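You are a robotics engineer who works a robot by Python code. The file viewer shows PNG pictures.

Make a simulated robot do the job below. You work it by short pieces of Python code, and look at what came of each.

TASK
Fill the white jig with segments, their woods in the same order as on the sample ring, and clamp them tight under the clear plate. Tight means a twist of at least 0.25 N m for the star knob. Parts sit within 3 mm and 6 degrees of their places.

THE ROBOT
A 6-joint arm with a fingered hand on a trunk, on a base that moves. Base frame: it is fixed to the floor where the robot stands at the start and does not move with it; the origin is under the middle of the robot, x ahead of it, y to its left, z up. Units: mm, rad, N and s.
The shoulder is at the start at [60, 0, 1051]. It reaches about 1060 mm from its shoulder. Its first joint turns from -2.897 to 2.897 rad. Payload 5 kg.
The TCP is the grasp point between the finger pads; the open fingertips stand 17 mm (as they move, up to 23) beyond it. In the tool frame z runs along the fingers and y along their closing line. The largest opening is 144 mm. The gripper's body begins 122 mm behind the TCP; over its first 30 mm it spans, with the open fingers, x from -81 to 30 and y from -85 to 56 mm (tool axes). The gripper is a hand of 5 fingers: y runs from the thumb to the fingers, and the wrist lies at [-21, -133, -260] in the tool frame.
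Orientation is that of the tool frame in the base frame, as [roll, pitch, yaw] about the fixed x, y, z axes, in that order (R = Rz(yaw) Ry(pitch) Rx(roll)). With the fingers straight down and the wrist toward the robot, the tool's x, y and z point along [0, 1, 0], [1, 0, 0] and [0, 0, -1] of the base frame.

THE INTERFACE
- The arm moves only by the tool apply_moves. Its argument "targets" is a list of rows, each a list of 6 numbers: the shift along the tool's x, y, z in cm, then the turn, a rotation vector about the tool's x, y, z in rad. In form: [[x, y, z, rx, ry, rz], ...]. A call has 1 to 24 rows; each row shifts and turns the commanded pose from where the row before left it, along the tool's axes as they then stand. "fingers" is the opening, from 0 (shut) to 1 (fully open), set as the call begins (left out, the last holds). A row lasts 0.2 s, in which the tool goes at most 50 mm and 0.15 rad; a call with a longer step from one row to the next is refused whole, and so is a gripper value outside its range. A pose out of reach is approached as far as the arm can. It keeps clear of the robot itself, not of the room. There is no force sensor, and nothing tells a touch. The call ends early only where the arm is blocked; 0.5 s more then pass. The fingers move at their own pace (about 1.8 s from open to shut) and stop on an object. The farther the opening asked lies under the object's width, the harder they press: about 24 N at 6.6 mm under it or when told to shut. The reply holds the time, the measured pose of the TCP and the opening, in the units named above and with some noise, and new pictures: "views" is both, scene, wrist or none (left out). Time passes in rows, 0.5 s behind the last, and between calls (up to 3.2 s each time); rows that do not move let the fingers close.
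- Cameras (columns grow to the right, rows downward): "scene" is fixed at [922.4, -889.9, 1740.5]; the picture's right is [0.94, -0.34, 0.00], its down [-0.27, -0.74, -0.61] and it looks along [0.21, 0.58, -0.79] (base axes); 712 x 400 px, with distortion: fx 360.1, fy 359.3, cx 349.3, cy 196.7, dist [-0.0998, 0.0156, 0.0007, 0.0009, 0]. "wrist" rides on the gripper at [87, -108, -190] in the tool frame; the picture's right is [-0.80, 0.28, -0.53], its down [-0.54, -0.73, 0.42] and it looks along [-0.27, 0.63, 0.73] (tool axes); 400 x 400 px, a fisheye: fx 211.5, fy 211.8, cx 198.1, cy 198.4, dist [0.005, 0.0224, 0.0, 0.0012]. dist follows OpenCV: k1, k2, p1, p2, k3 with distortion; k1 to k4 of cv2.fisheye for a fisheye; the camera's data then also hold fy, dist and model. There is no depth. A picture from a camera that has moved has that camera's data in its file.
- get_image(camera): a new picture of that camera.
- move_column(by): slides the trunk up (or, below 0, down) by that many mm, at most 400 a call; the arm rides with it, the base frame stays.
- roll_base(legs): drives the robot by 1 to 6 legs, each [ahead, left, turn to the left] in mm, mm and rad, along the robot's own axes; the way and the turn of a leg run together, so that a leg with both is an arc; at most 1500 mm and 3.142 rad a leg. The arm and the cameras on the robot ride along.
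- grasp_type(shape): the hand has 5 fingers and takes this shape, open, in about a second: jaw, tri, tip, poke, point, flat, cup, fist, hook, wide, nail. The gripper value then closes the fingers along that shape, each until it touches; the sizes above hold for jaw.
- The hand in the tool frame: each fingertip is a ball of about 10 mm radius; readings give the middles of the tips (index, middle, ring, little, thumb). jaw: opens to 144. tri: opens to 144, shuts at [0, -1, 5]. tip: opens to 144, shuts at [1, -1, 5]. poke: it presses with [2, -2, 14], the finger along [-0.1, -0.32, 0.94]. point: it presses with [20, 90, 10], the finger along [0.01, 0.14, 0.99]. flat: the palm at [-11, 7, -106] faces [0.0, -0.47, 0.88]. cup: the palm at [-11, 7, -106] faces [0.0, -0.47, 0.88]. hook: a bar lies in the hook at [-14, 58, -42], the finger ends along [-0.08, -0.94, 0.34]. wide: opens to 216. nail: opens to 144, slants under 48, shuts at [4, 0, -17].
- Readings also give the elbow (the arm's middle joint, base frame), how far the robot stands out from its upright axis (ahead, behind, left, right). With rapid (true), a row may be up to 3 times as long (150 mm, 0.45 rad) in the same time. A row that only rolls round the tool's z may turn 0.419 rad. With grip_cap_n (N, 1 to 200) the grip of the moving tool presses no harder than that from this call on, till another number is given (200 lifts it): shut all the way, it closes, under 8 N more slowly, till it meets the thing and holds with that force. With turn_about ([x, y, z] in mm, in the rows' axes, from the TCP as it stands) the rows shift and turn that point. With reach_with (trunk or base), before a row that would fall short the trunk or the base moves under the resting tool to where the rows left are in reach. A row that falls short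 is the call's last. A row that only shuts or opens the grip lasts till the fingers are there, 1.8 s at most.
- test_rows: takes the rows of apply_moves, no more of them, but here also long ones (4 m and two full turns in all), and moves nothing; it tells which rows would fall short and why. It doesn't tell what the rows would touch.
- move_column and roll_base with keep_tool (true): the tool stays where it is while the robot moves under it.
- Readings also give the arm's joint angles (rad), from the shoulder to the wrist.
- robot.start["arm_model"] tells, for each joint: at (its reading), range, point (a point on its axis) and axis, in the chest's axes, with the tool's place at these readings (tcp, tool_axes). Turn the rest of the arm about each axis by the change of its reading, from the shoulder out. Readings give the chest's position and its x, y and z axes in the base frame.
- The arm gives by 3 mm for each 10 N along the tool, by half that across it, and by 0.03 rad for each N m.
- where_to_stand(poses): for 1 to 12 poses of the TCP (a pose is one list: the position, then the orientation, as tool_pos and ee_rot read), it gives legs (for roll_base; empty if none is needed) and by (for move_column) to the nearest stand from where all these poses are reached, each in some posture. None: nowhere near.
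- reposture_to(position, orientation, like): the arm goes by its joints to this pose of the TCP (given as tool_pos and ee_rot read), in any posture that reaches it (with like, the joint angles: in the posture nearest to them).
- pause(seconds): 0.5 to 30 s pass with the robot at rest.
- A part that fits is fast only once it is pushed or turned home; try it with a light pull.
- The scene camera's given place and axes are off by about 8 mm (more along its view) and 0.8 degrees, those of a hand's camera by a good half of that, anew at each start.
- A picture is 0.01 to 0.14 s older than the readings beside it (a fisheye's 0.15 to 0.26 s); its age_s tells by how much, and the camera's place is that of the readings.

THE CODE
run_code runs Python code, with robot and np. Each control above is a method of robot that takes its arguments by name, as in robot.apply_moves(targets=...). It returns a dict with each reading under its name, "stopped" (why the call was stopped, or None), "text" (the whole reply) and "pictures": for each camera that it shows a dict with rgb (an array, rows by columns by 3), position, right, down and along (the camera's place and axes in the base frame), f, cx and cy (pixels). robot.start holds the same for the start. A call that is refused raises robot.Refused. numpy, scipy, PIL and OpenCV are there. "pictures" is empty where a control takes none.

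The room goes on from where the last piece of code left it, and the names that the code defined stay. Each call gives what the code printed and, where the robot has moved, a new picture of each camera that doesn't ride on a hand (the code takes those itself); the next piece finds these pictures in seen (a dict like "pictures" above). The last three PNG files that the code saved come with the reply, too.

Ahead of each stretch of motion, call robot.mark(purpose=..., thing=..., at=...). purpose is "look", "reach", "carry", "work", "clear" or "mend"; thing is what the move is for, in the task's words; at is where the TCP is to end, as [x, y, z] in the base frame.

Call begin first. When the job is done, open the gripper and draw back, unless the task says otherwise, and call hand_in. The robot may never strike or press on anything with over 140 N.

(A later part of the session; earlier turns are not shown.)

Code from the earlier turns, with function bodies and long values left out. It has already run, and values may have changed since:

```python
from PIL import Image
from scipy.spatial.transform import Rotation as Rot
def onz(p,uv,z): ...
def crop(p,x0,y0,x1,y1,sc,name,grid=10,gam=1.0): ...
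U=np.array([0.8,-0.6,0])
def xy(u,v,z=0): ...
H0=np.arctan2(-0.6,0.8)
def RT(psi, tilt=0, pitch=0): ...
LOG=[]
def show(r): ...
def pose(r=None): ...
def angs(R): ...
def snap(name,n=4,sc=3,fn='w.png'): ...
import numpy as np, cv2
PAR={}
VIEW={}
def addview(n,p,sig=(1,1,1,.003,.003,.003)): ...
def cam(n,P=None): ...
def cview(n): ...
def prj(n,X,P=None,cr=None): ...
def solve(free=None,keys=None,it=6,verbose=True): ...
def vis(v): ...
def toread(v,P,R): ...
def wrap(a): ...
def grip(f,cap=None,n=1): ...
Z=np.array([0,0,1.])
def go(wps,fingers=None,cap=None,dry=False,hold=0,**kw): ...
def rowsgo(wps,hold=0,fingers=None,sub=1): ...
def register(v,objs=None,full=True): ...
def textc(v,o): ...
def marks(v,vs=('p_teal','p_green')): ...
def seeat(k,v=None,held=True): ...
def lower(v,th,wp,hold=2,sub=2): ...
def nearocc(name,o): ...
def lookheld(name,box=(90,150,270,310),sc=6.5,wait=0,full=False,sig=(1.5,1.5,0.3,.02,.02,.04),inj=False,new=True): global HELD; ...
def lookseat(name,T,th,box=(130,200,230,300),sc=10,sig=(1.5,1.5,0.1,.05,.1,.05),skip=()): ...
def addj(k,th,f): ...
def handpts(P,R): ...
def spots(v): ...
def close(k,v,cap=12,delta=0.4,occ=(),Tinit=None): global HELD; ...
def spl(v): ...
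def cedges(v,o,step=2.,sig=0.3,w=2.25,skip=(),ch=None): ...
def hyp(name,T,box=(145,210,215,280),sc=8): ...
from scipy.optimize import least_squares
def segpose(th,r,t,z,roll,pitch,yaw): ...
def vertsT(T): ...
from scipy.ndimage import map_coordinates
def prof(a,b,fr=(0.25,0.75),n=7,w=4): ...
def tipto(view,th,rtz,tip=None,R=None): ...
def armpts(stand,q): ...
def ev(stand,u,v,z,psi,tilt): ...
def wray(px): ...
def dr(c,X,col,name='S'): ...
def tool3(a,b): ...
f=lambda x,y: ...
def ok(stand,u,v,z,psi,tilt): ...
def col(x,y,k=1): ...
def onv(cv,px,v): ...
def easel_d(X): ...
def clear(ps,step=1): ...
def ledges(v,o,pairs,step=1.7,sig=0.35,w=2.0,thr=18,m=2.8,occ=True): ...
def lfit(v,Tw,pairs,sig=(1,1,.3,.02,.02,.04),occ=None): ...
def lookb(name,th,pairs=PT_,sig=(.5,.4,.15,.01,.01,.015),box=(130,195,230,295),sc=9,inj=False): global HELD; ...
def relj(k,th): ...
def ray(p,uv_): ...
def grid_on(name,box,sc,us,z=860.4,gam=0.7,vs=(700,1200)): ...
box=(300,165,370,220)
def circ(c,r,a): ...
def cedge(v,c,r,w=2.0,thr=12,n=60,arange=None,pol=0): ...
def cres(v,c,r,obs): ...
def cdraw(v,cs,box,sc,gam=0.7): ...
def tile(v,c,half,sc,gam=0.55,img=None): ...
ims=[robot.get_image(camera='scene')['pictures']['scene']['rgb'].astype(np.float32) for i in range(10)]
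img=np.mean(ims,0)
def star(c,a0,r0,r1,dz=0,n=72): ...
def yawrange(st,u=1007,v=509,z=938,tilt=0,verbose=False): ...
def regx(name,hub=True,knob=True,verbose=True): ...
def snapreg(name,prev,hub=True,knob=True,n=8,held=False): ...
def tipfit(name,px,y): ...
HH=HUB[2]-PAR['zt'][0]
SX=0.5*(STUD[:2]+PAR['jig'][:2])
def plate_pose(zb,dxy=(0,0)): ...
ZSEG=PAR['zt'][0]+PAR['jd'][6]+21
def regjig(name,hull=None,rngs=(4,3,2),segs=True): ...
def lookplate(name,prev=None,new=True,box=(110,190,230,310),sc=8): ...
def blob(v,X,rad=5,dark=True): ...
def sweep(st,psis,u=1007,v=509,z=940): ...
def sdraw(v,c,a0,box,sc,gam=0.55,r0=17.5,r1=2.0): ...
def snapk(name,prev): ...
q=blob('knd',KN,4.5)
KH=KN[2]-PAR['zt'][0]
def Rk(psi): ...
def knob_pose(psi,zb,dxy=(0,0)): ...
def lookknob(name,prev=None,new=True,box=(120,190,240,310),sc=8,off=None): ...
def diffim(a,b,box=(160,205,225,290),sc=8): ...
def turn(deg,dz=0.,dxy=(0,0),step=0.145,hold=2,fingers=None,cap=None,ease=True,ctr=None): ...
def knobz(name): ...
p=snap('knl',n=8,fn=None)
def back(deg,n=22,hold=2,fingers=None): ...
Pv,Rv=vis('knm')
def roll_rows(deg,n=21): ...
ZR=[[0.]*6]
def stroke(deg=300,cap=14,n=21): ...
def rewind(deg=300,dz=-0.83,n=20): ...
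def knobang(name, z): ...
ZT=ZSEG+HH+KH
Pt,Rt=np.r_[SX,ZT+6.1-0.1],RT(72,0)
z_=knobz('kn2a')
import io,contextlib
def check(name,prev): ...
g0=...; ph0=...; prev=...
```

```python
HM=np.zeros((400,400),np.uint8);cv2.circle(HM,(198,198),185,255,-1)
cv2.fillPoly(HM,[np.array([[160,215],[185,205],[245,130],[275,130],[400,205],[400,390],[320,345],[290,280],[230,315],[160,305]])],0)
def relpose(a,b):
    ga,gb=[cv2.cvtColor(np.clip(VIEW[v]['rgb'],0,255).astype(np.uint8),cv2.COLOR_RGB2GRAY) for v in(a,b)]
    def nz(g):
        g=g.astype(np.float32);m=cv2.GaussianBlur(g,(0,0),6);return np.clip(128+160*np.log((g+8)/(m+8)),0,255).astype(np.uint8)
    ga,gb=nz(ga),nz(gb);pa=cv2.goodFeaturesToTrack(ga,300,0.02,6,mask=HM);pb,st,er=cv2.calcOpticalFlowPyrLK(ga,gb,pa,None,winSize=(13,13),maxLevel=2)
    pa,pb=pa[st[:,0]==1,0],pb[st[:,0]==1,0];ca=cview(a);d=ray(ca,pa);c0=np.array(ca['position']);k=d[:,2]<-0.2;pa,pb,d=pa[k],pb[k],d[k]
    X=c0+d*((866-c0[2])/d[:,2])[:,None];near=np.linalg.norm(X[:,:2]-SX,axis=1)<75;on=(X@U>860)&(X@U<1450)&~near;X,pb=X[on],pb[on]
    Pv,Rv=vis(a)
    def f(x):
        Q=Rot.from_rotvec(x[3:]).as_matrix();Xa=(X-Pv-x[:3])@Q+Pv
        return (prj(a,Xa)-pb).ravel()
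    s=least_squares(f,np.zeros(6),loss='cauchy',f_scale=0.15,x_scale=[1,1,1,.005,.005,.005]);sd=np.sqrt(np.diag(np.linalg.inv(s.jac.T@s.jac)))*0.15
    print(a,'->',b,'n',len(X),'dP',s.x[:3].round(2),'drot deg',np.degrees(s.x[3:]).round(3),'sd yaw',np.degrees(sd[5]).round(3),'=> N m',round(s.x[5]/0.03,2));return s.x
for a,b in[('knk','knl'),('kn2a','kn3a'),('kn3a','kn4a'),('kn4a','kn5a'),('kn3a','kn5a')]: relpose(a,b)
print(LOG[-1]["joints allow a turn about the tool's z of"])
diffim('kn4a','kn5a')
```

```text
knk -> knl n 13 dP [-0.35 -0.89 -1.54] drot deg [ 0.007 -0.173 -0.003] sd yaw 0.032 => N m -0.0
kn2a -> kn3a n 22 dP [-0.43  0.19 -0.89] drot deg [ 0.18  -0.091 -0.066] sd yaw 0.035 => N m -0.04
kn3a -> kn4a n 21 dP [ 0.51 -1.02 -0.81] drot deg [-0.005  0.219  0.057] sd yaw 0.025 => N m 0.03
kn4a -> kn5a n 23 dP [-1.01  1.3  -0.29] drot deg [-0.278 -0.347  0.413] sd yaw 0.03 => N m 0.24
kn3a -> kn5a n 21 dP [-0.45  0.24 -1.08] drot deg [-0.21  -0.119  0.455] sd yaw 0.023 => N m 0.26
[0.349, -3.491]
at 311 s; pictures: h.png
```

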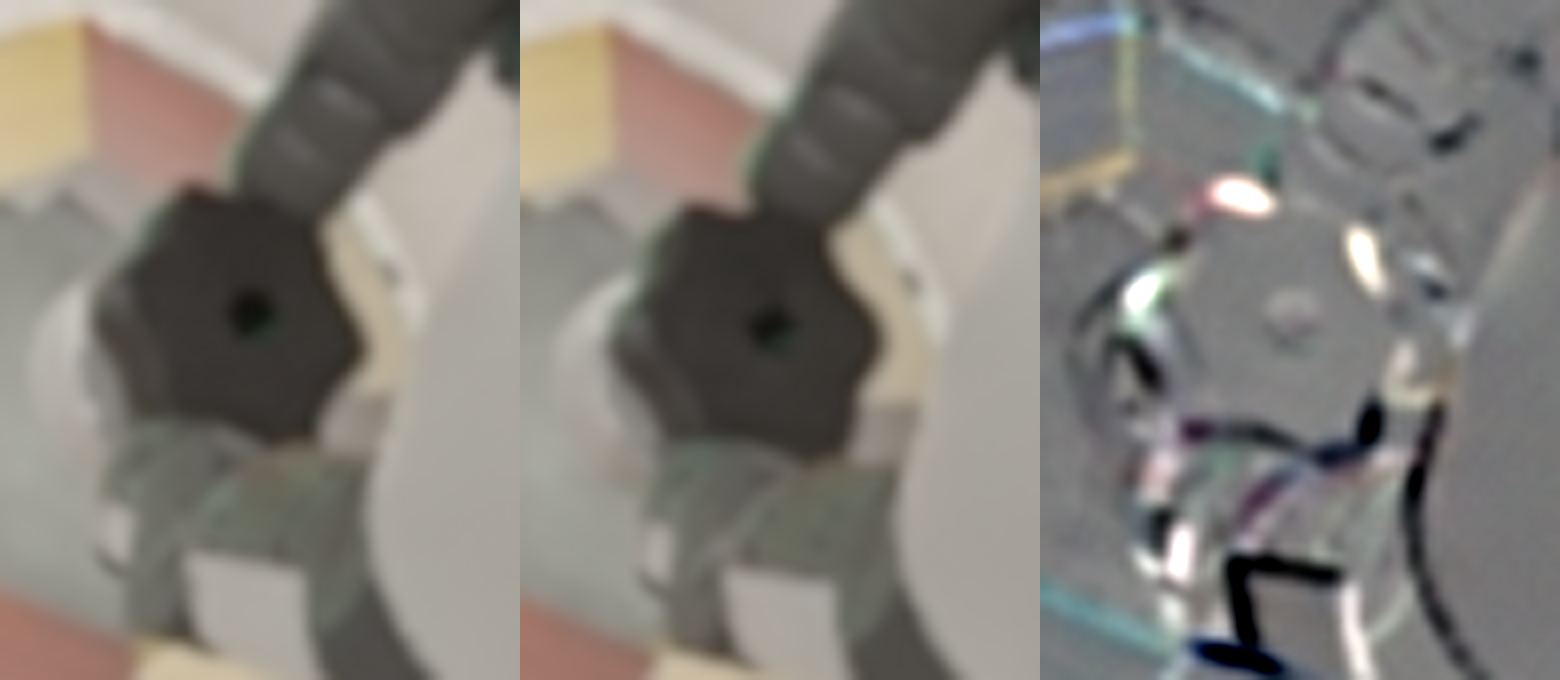

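```python
robot.mark(purpose='work',thing='star knob',at=[float(a) for a in pose()[0]])
rows=ZR*2+roll_rows(14,5)+ZR*2;t=robot.test_rows(targets=rows);assert 'would fall short' not in t,t['text']
r=robot.apply_moves(targets=rows,fingers=0,grip_cap_n=200);show(r)
check('kn6a','kn5a');diffim('kn5a','kn6a')
```

```text
t 312.9 stopped None pos [1107.8, -199.7, 942.1] [1006.  505.  942.] rot [3.141, -0.003, 2.998] w 32.1
  q [0.49, 0.386, 0.0, 1.485, -0.473, 2.281, 2.902] base [812.7, 216.0, -0.628] chest [811.1, 216.2, 973.0] tips [0.2, 25.9, 6.1] [-2.1, -27.5, 3.8]
kn6a gap 1.12 phase(world,hand) -4.7 26.9 hand off [-0.2 -0.3] TCP-top 0.7 psi 118.46
at 313 s; pictures: scene, w.png, h.png
```

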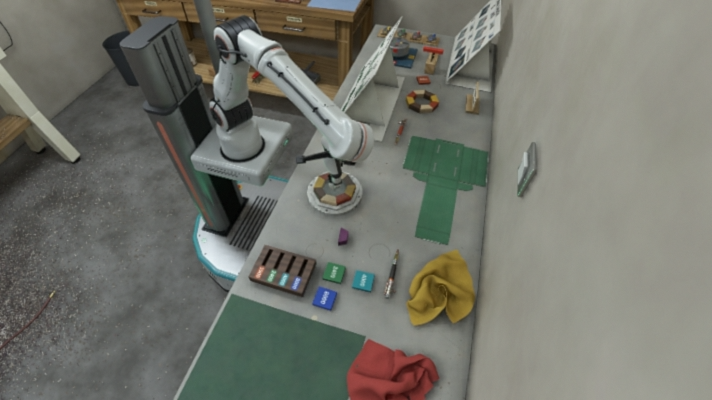

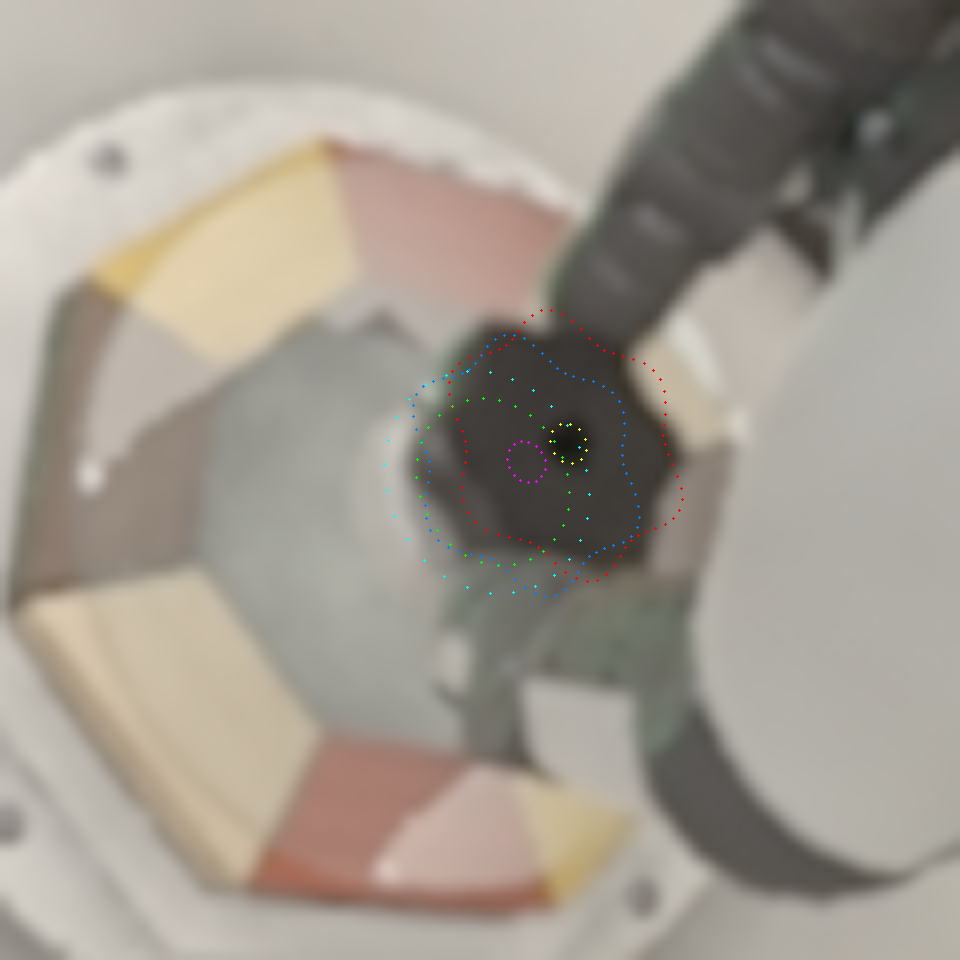

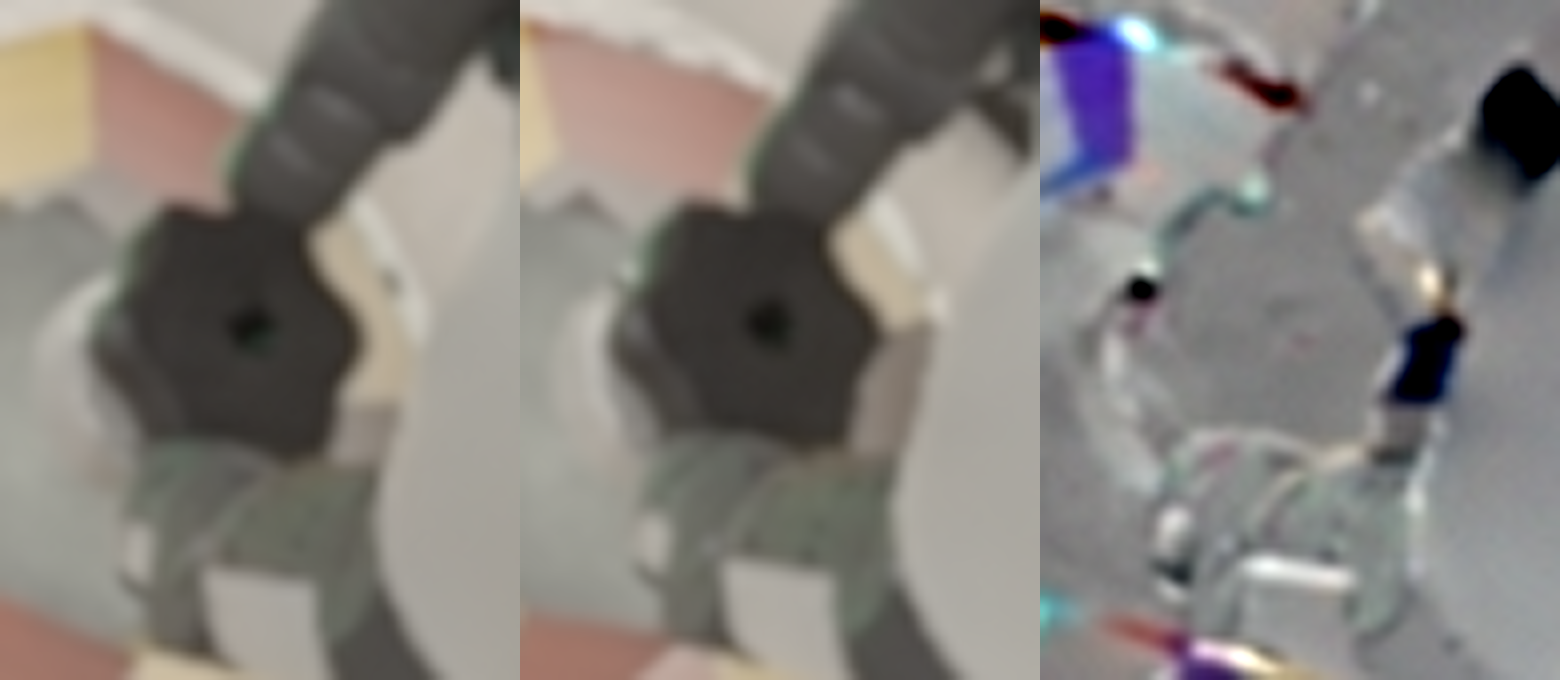

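```python
grip(0.40,n=4)
check('kn6b','kn6a');relpose('kn6b','kn6a');diffim('kn6a','kn6b')
```

```text
t 314.9 stopped None pos [1109.0, -200.0, 939.9] [1007.  505.  940.] rot [-3.141, -0.002, 2.982] w 56.9
  q [0.494, 0.386, 0.0, 1.487, -0.461, 2.271, 2.918] base [812.7, 216.0, -0.628] chest [811.3, 216.0, 973.0] tips [0.2, 39.1, 6.1] [0.0, -39.6, 4.8]
kn6b gap 1.82 phase(world,hand) -7.1 25.2 hand off [ 0.6 -0.9] TCP-top -0.4 psi 117.65
kn6b -> kn6a n 28 dP [-0.65  0.32  0.67] drot deg [0.029 0.092 0.725] sd yaw 0.021 => N m 0.42
at 315 s; pictures: scene, w.png, h.png
```

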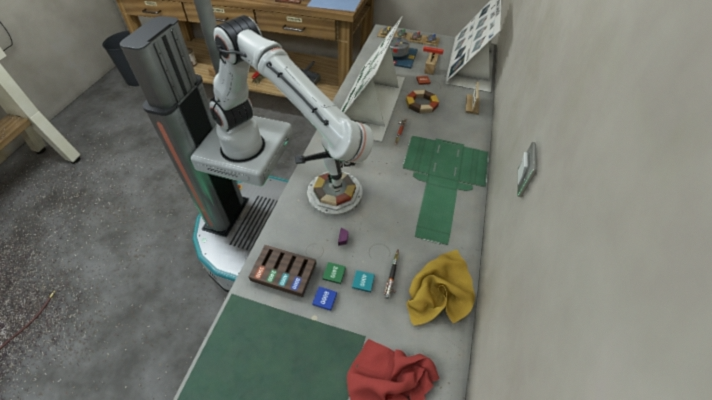

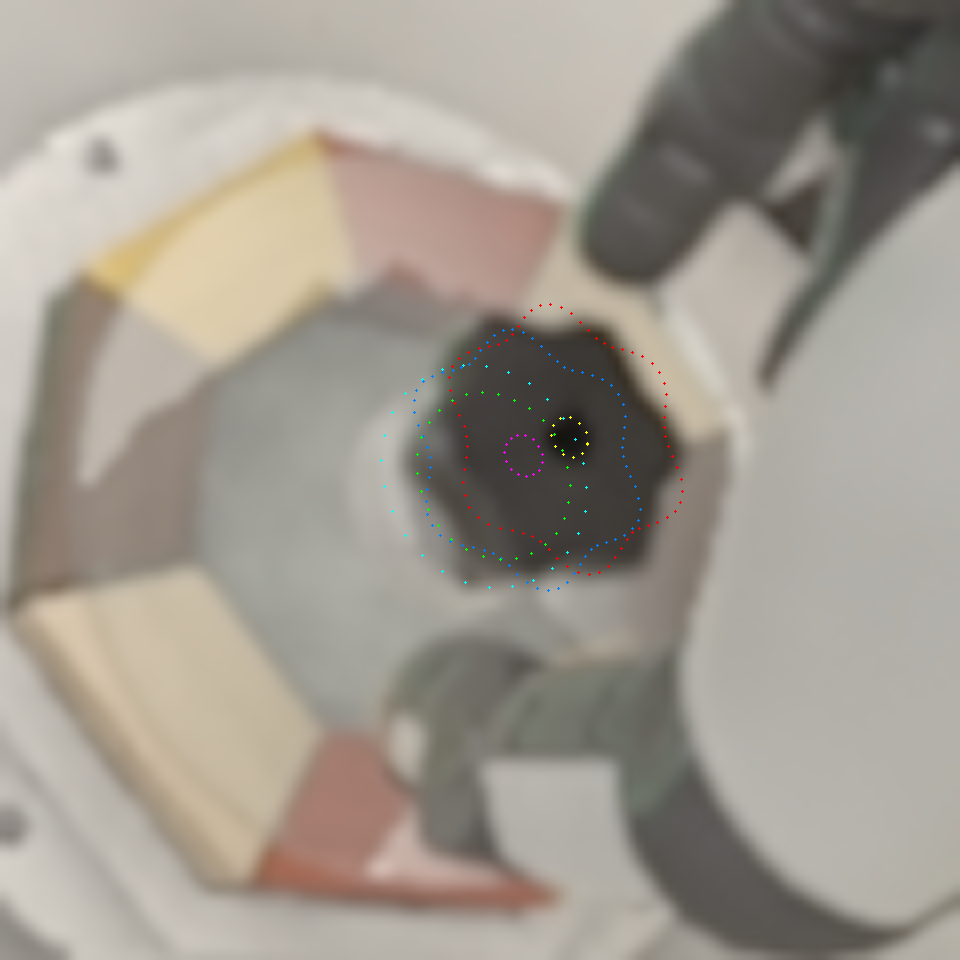

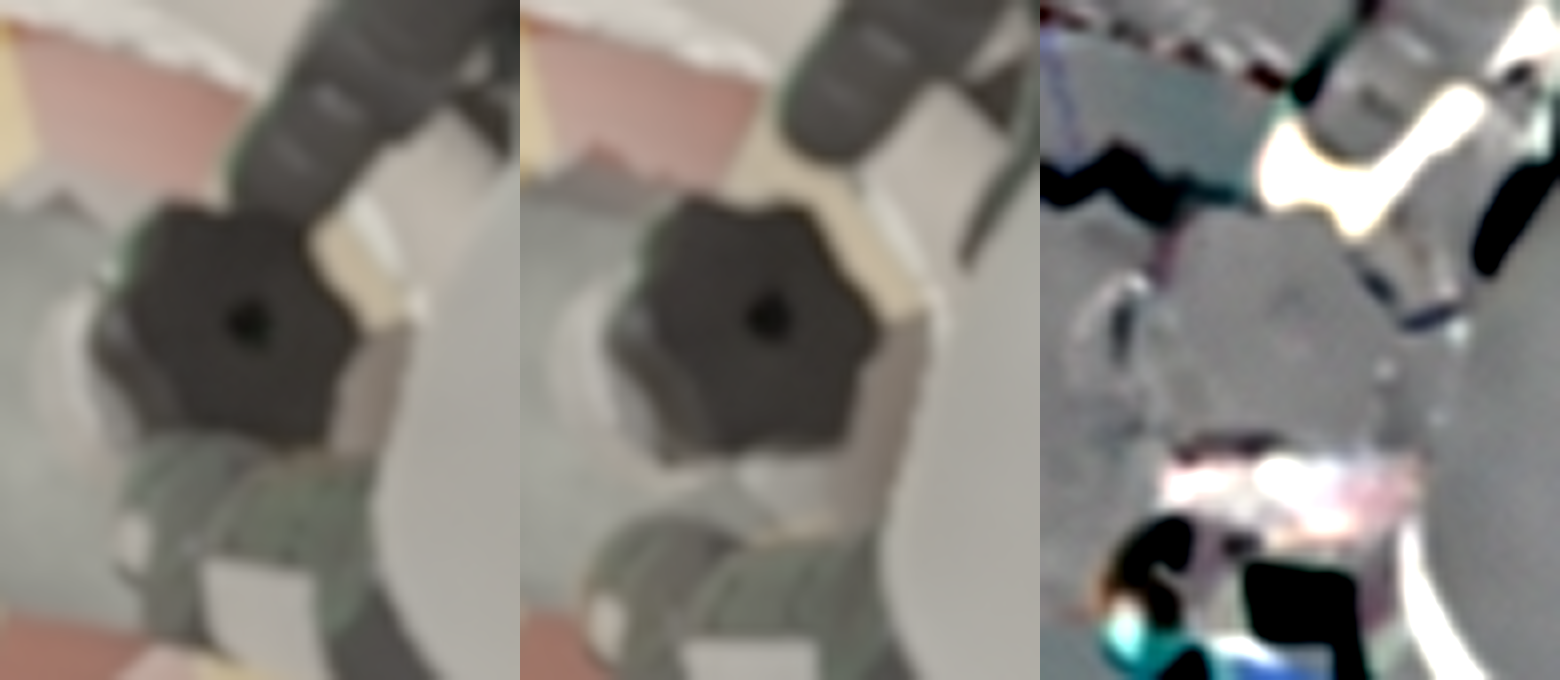

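```python
P0,R0=pose()
Pe=xy(930,500,1075)
robot.mark(purpose='clear',thing='star knob',at=[float(a) for a in Pe])
wps=[(P0+45*Z,R0),(xy(975,505,1040),RT(-228,0)),(Pe,RT(-215,0))]
ps=go(wps,dry=True);o_=clear(ps);assert o_[:,:3].min()>40
go(wps,fingers=0.6,hold=2)
p=snap('fin',n=8,fn=None);addview('fin',p);register('fin',full=False)
q=prj('fin',np.r_[SX,900][None])[0];x0,y0=int(q[0]-60),int(q[1]-60);print(q)
crop(p,max(0,x0),max(0,y0),x0+120,y0+120,8,'w.png',gam=0.8)
ims=[robot.get_image(camera='scene')['pictures']['scene']['rgb'].astype(np.float32) for i in range(10)];img=np.mean(ims,0)
A=VIEW['S']['rgb'].astype(np.float32);box=(230,10,510,330)
f=lambda a:cv2.resize(np.clip(a[box[1]:box[3],box[0]:box[2]],0,255),None,fx=3,fy=3,interpolation=cv2.INTER_CUBIC)
Image.fromarray(np.hstack([f(A),f(img)]).clip(0,255).astype(np.uint8)).save('c.png')
```

```text
rows 6 ikerr 27.4 max dq [0.02 0.08 0.06 0.27 0.25 0.31] qend [ 0.45  0.13  1.51 -1.18  2.86  2.05] row 4, 5, 6 (row 4: joint 5 at its end (1 is at the shoulder); short by 23.0 mm and 0.087 rad; the last pose is in reach with the trunk moved by 50.0 mm; with reach_with the robot looks for a place from which the rows are in reach)
min clearances arm/easel, hand/easel, wall, lowest hand z [286. 180. 327. 976.] at [6 3 0 0] qmin [ 0.45  0.13  1.37 -1.18  2.27  2.05] qmax [ 0.5   0.39  1.51 -0.46  2.86  2.92]
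rows 6 ikerr 27.4 max dq [0.02 0.08 0.06 0.27 0.25 0.31] qend [ 0.45  0.13  1.51 -1.18  2.86  2.05] row 4, 5, 6 (row 4: joint 5 at its end (1 is at the shoulder); short by 23.0 mm and 0.087 rad; the last pose is in reach with the trunk moved by 50.0 mm; with reach_with the robot looks for a place from which the rows are in reach)
Traceback (most recent call last):
  File "code181", line 6, in <module>
    go(wps,fingers=0.6,hold=2)
    ~~^^^^^^^^^^^^^^^^^^^^^^^^
  File "code26", line 9, in go
    assert 'would fall short' not in t,'unreachable'
           ^^^^^^^^^^^^^^^^^^^^^^^^^^^
AssertionError: unreachable
at 315 s; pictures: scene
```

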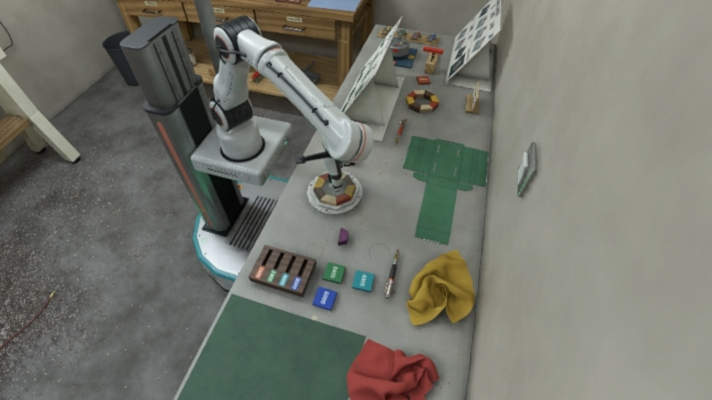

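```python
P0,R0=pose()
robot.mark(purpose='clear',thing='star knob',at=[float(a) for a in P0+170*Z])
r=robot.move_column(by=170);show(r)
p=snap('fin',n=8,fn=None);addview('fin',p);register('fin',full=False)
q=prj('fin',np.r_[SX,900][None])[0];x0,y0=int(q[0]-55),int(q[1]-55);print(q)
crop(p,max(0,x0),max(0,y0),x0+110,y0+110,9,'w.png',gam=0.8)
ims=[robot.get_image(camera='scene')['pictures']['scene']['rgb'].astype(np.float32) for i in range(10)];img=np.mean(ims,0)
A=VIEW['S']['rgb'].astype(np.float32);box=(230,10,510,400)
f=lambda a:cv2.resize(np.clip(a[box[1]:box[3],box[0]:box[2]],0,255),None,fx=3,fy=3,interpolation=cv2.INTER_CUBIC)
Image.fromarray(np.hstack([f(A),f(img)]).clip(0,255).astype(np.uint8)).save('c.png')
```

```text
t 317.5 stopped None pos [1109.4, -199.3, 1109.3] [1007.  506. 1109.] rot [-3.141, -0.002, 2.982] w 56.9
  q [0.494, 0.382, 0.0, 1.48, -0.471, 2.288, 2.911] base [812.7, 216.0, -0.628] chest [811.8, 216.7, 1138.5] tips [0.2, 39.1, 6.1] [0.0, -39.6, 4.8]
{'jig': 12, 's_pu': 8, 'j_y1': 5, 'j_y2': 6, 'j_r1': 6, 'j_r2': 7, 'j_c1': 9, 'j_b2': 2, 'j_b1': 3, 'j_c2': 3}
vis-read [ 2.1 -0.  -0.8] [ 0.17  0.24 -0.28] sd [0.77 0.77 0.48]
[135.64117957 270.69485273]
at 318 s; pictures: scene, w.png, c.png
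```

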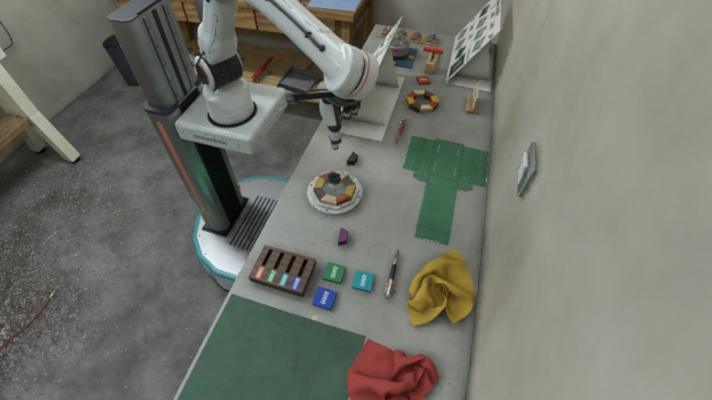

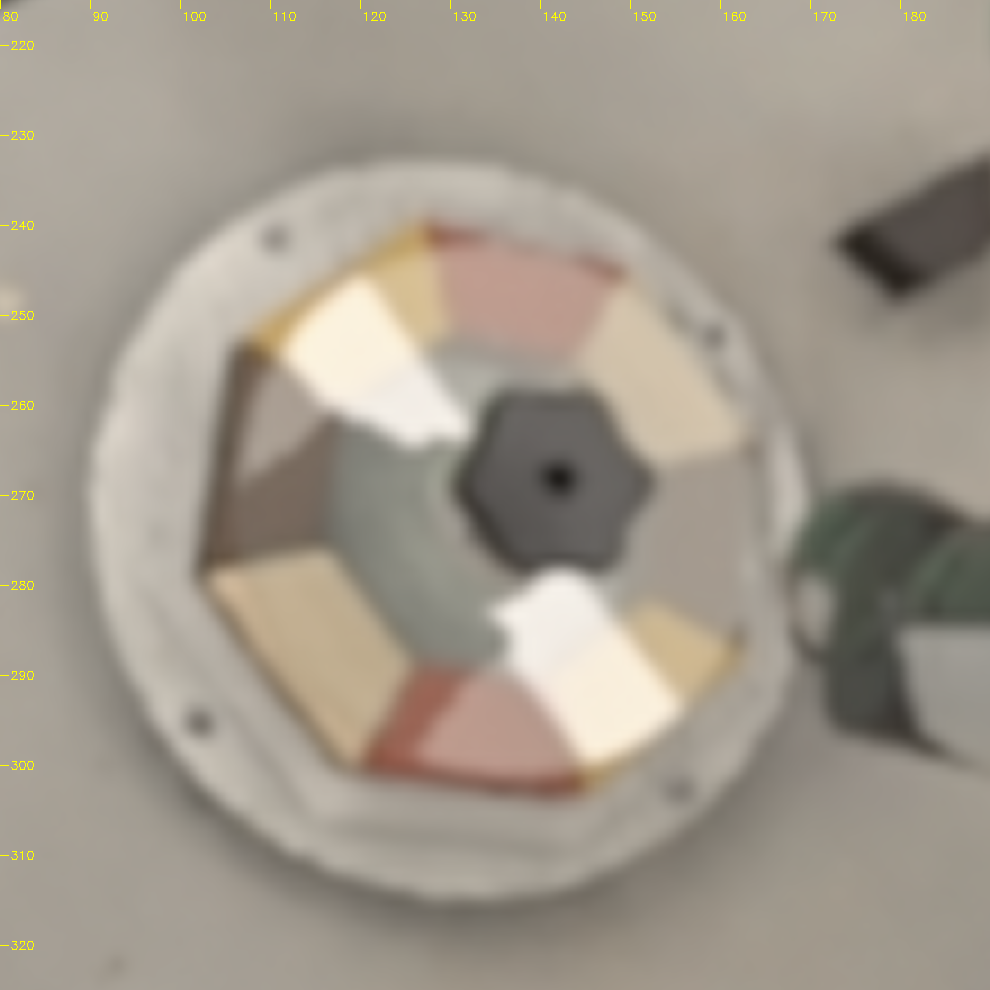

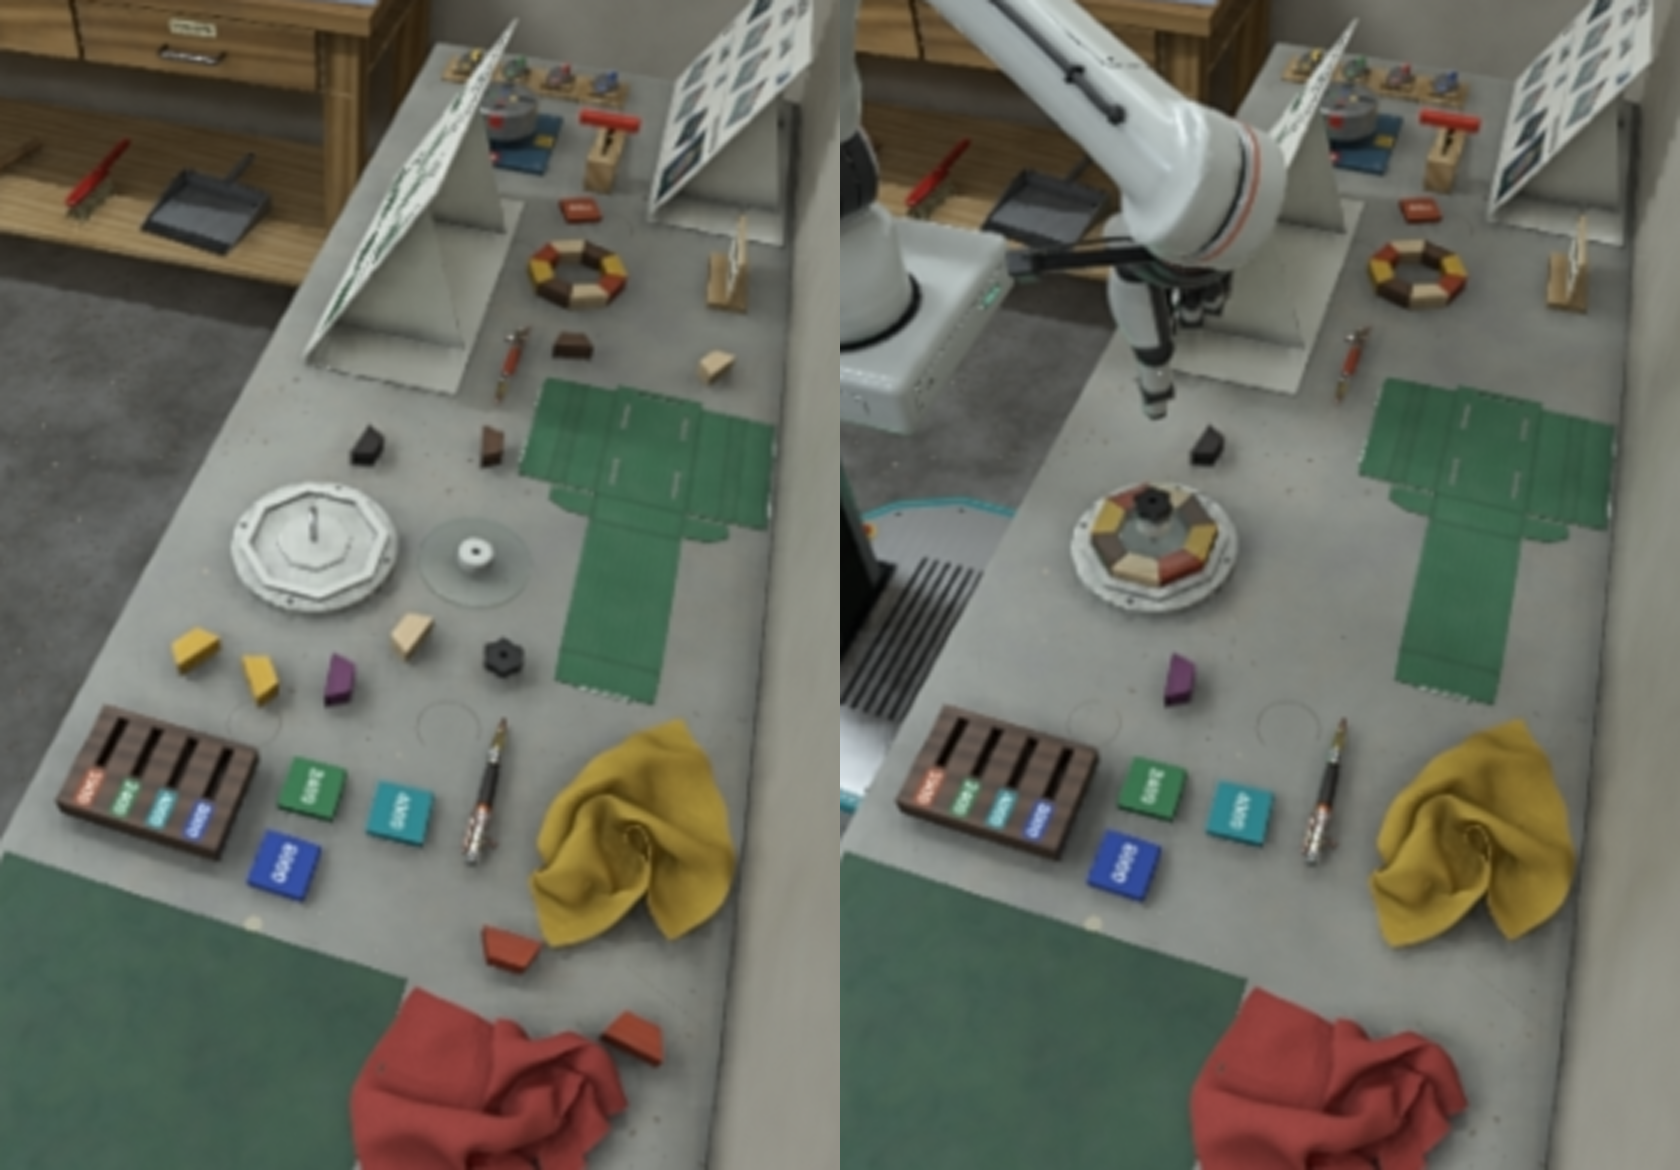

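```python
solve(it=2)
for k,th in[('j_y1',0),('j_b2',45),('j_c1',90),('j_r1',135),('j_y2',180),('j_b1',-135),('j_c2',-90),('j_r2',-45)]: print(k,th,'r,t,yaw',relj(k,th))
if 'PAR' and 'v_pli' not in PAR:
    p=VIEW.get('pli')
    print('pli stored',p is not None)
Image.fromarray(np.hstack([tile('S',np.r_[SX,915],30,14,0.6,img=img)[0]])).save('h.png')
for z in(916.5,918.5): print(z,prj('S',np.r_[SX,z+KH][None])-tile('S',np.r_[SX,915],30,14,0.6,img=img)[1])
for v in['kn6b','fin']:
    q=blob(v,np.r_[SX,940],4.0);s=least_squares(lambda z:prj(v,np.r_[SX,z][None])[0]-q,[940.]);print(v,'knob top z',s.x.round(1),'bottom',(s.x-KH).round(1),s.fun.round(2))
xh=np.r_[SX,917.5]
for it in range(3):
    ob=cedge('plh',xh,16.78,pol=0,thr=10);s=least_squares(lambda z:cres('plh',np.r_[SX,z],16.78,ob),[xh[2]],loss='soft_l1',f_scale=0.3);xh[2]=s.x[0]
print('hub top z on ring',xh[2].round(1),len(ob))
```

```text
n 19037 rms 0.381 mad 0.223
j_y1 0 r,t,yaw [48.14  1.12  0.43]
j_b2 45 r,t,yaw [47.44 -1.67  0.38]
j_c1 90 r,t,yaw [48.73  0.98  0.46]
j_r1 135 r,t,yaw [4.854e+01 5.000e-02 2.000e-02]
j_y2 180 r,t,yaw [48.44 -0.31  0.29]
j_b1 -135 r,t,yaw [48.12  3.06 -0.12]
j_c2 -90 r,t,yaw [48.41  1.12  0.07]
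j_r2 -45 r,t,yaw [48.11  0.69 -0.91]
pli stored False
916.5 [[30.55545806 25.70094722]]
918.5 [[30.53592705 25.25252789]]
kn6b knob top z [939.5] bottom [918.1] [-0.14 -0.26]
fin knob top z [938.8] bottom [917.4] [-0.19 -0.37]
hub top z on ring 918.3 46
at 318 s; pictures: h.png
```

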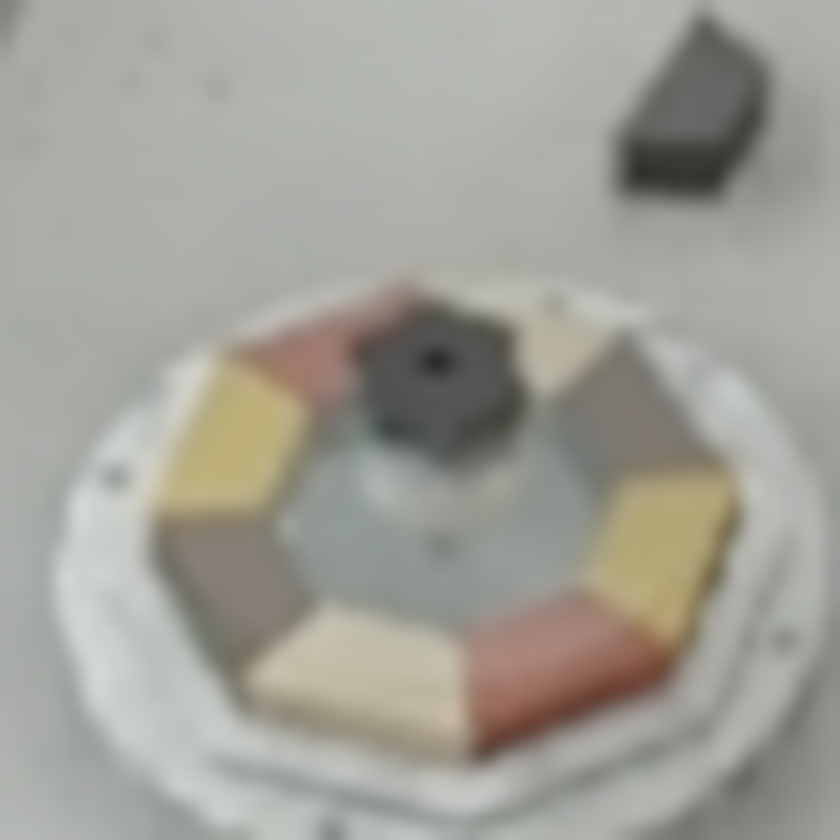

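```python
def rect(v,z=ZSEG+0.3,half=75,s=5):
    g=np.arange(-half,half,1/s)+0.5/s;A,B=np.meshgrid(g,g);a=PAR['jig'][2];e1=np.array([np.cos(a),np.sin(a)]);e2=np.array([-np.sin(a),np.cos(a)])
    XY=PAR['jig'][:2]+(-B[...,None])*e1+(-A[...,None])*e2;q=prj(v,np.c_[XY.reshape(-1,2),np.full(A.size,z)]).reshape(*A.shape,2).astype(np.float32)
    im=cv2.remap(VIEW[v]['rgb'].astype(np.float32),q[...,0],q[...,1],cv2.INTER_CUBIC);im=np.ascontiguousarray((255*(np.clip(im,0,255)/255)**0.8).astype(np.uint8));raw=im.astype(float).copy();out=[]
    for k in range(8):
        t=np.radians(22.5+45*k);d=np.array([-np.sin(t),-np.cos(t)]);n_=np.array([-np.cos(t),np.sin(t)])
        ss=np.arange(-6,6.01,.2);pr=np.mean([[raw[int((half+r_*d[1]+w*n_[1])*s),int((half+r_*d[0]+w*n_[0])*s)] for w in ss] for r_ in np.arange(46,55,1.)],0)
        ci,co=pr[:6].mean(0),pr[-6:].mean(0);dv=ci-co;f=(pr-co)@dv/(dv@dv);out.append(round(float(np.trapezoid(np.clip(f,0,1),ss)-6),1))
        cv2.line(im,tuple(np.int32((half+34*d)*s)),tuple(np.int32((half+68*d)*s)),(0,255,255),1)
    print(v,'joint offsets mm at 22.5+45k',out);return im
Image.fromarray(np.hstack([rect('fin'),rect('ple')])).save('h.png');rect('knm');rect('knj');rect('ring1');
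```

```text
fin joint offsets mm at 22.5+45k [-0.3, 0.4, 0.1, -0.4, -0.3, 0.5, 0.4, -0.3]
ple joint offsets mm at 22.5+45k [0.4, 0.7, 0.3, -1.1, 1.8, 1.2, 0.5, 1.4]
knm joint offsets mm at 22.5+45k [-0.5, -0.1, 0.2, -0.4, -0.8, 0.7, -4.2, 0.8]
knj joint offsets mm at 22.5+45k [0.8, 0.7, 0.2, -0.6, -1.4, 2.7, 0.1, 1.9]
ring1 joint offsets mm at 22.5+45k [0.6, 1.2, 0.8, 0.1, 0.1, 3.1, 0.7, 1.0]
at 318 s; pictures: h.png
```

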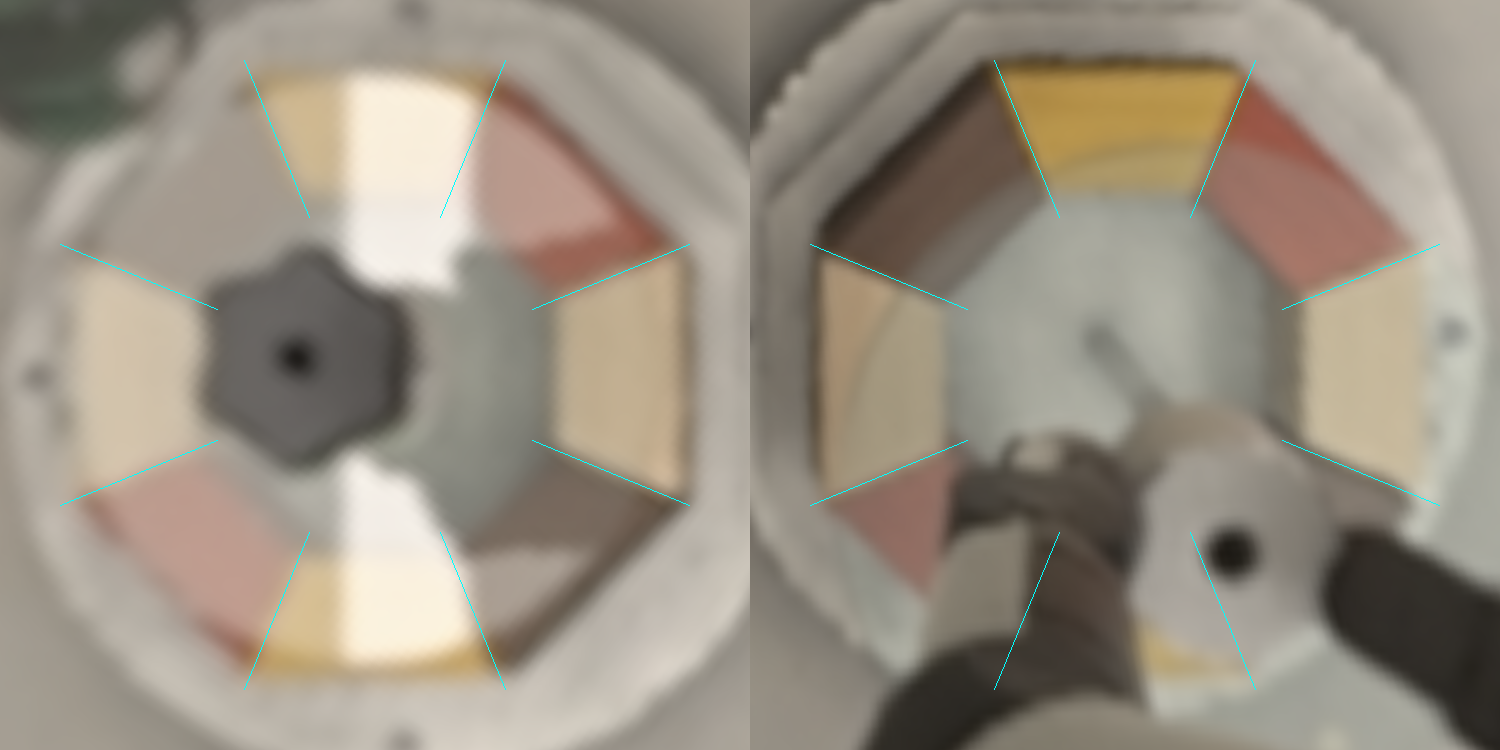

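Request:
hand_in()

```text
Handed in.
```

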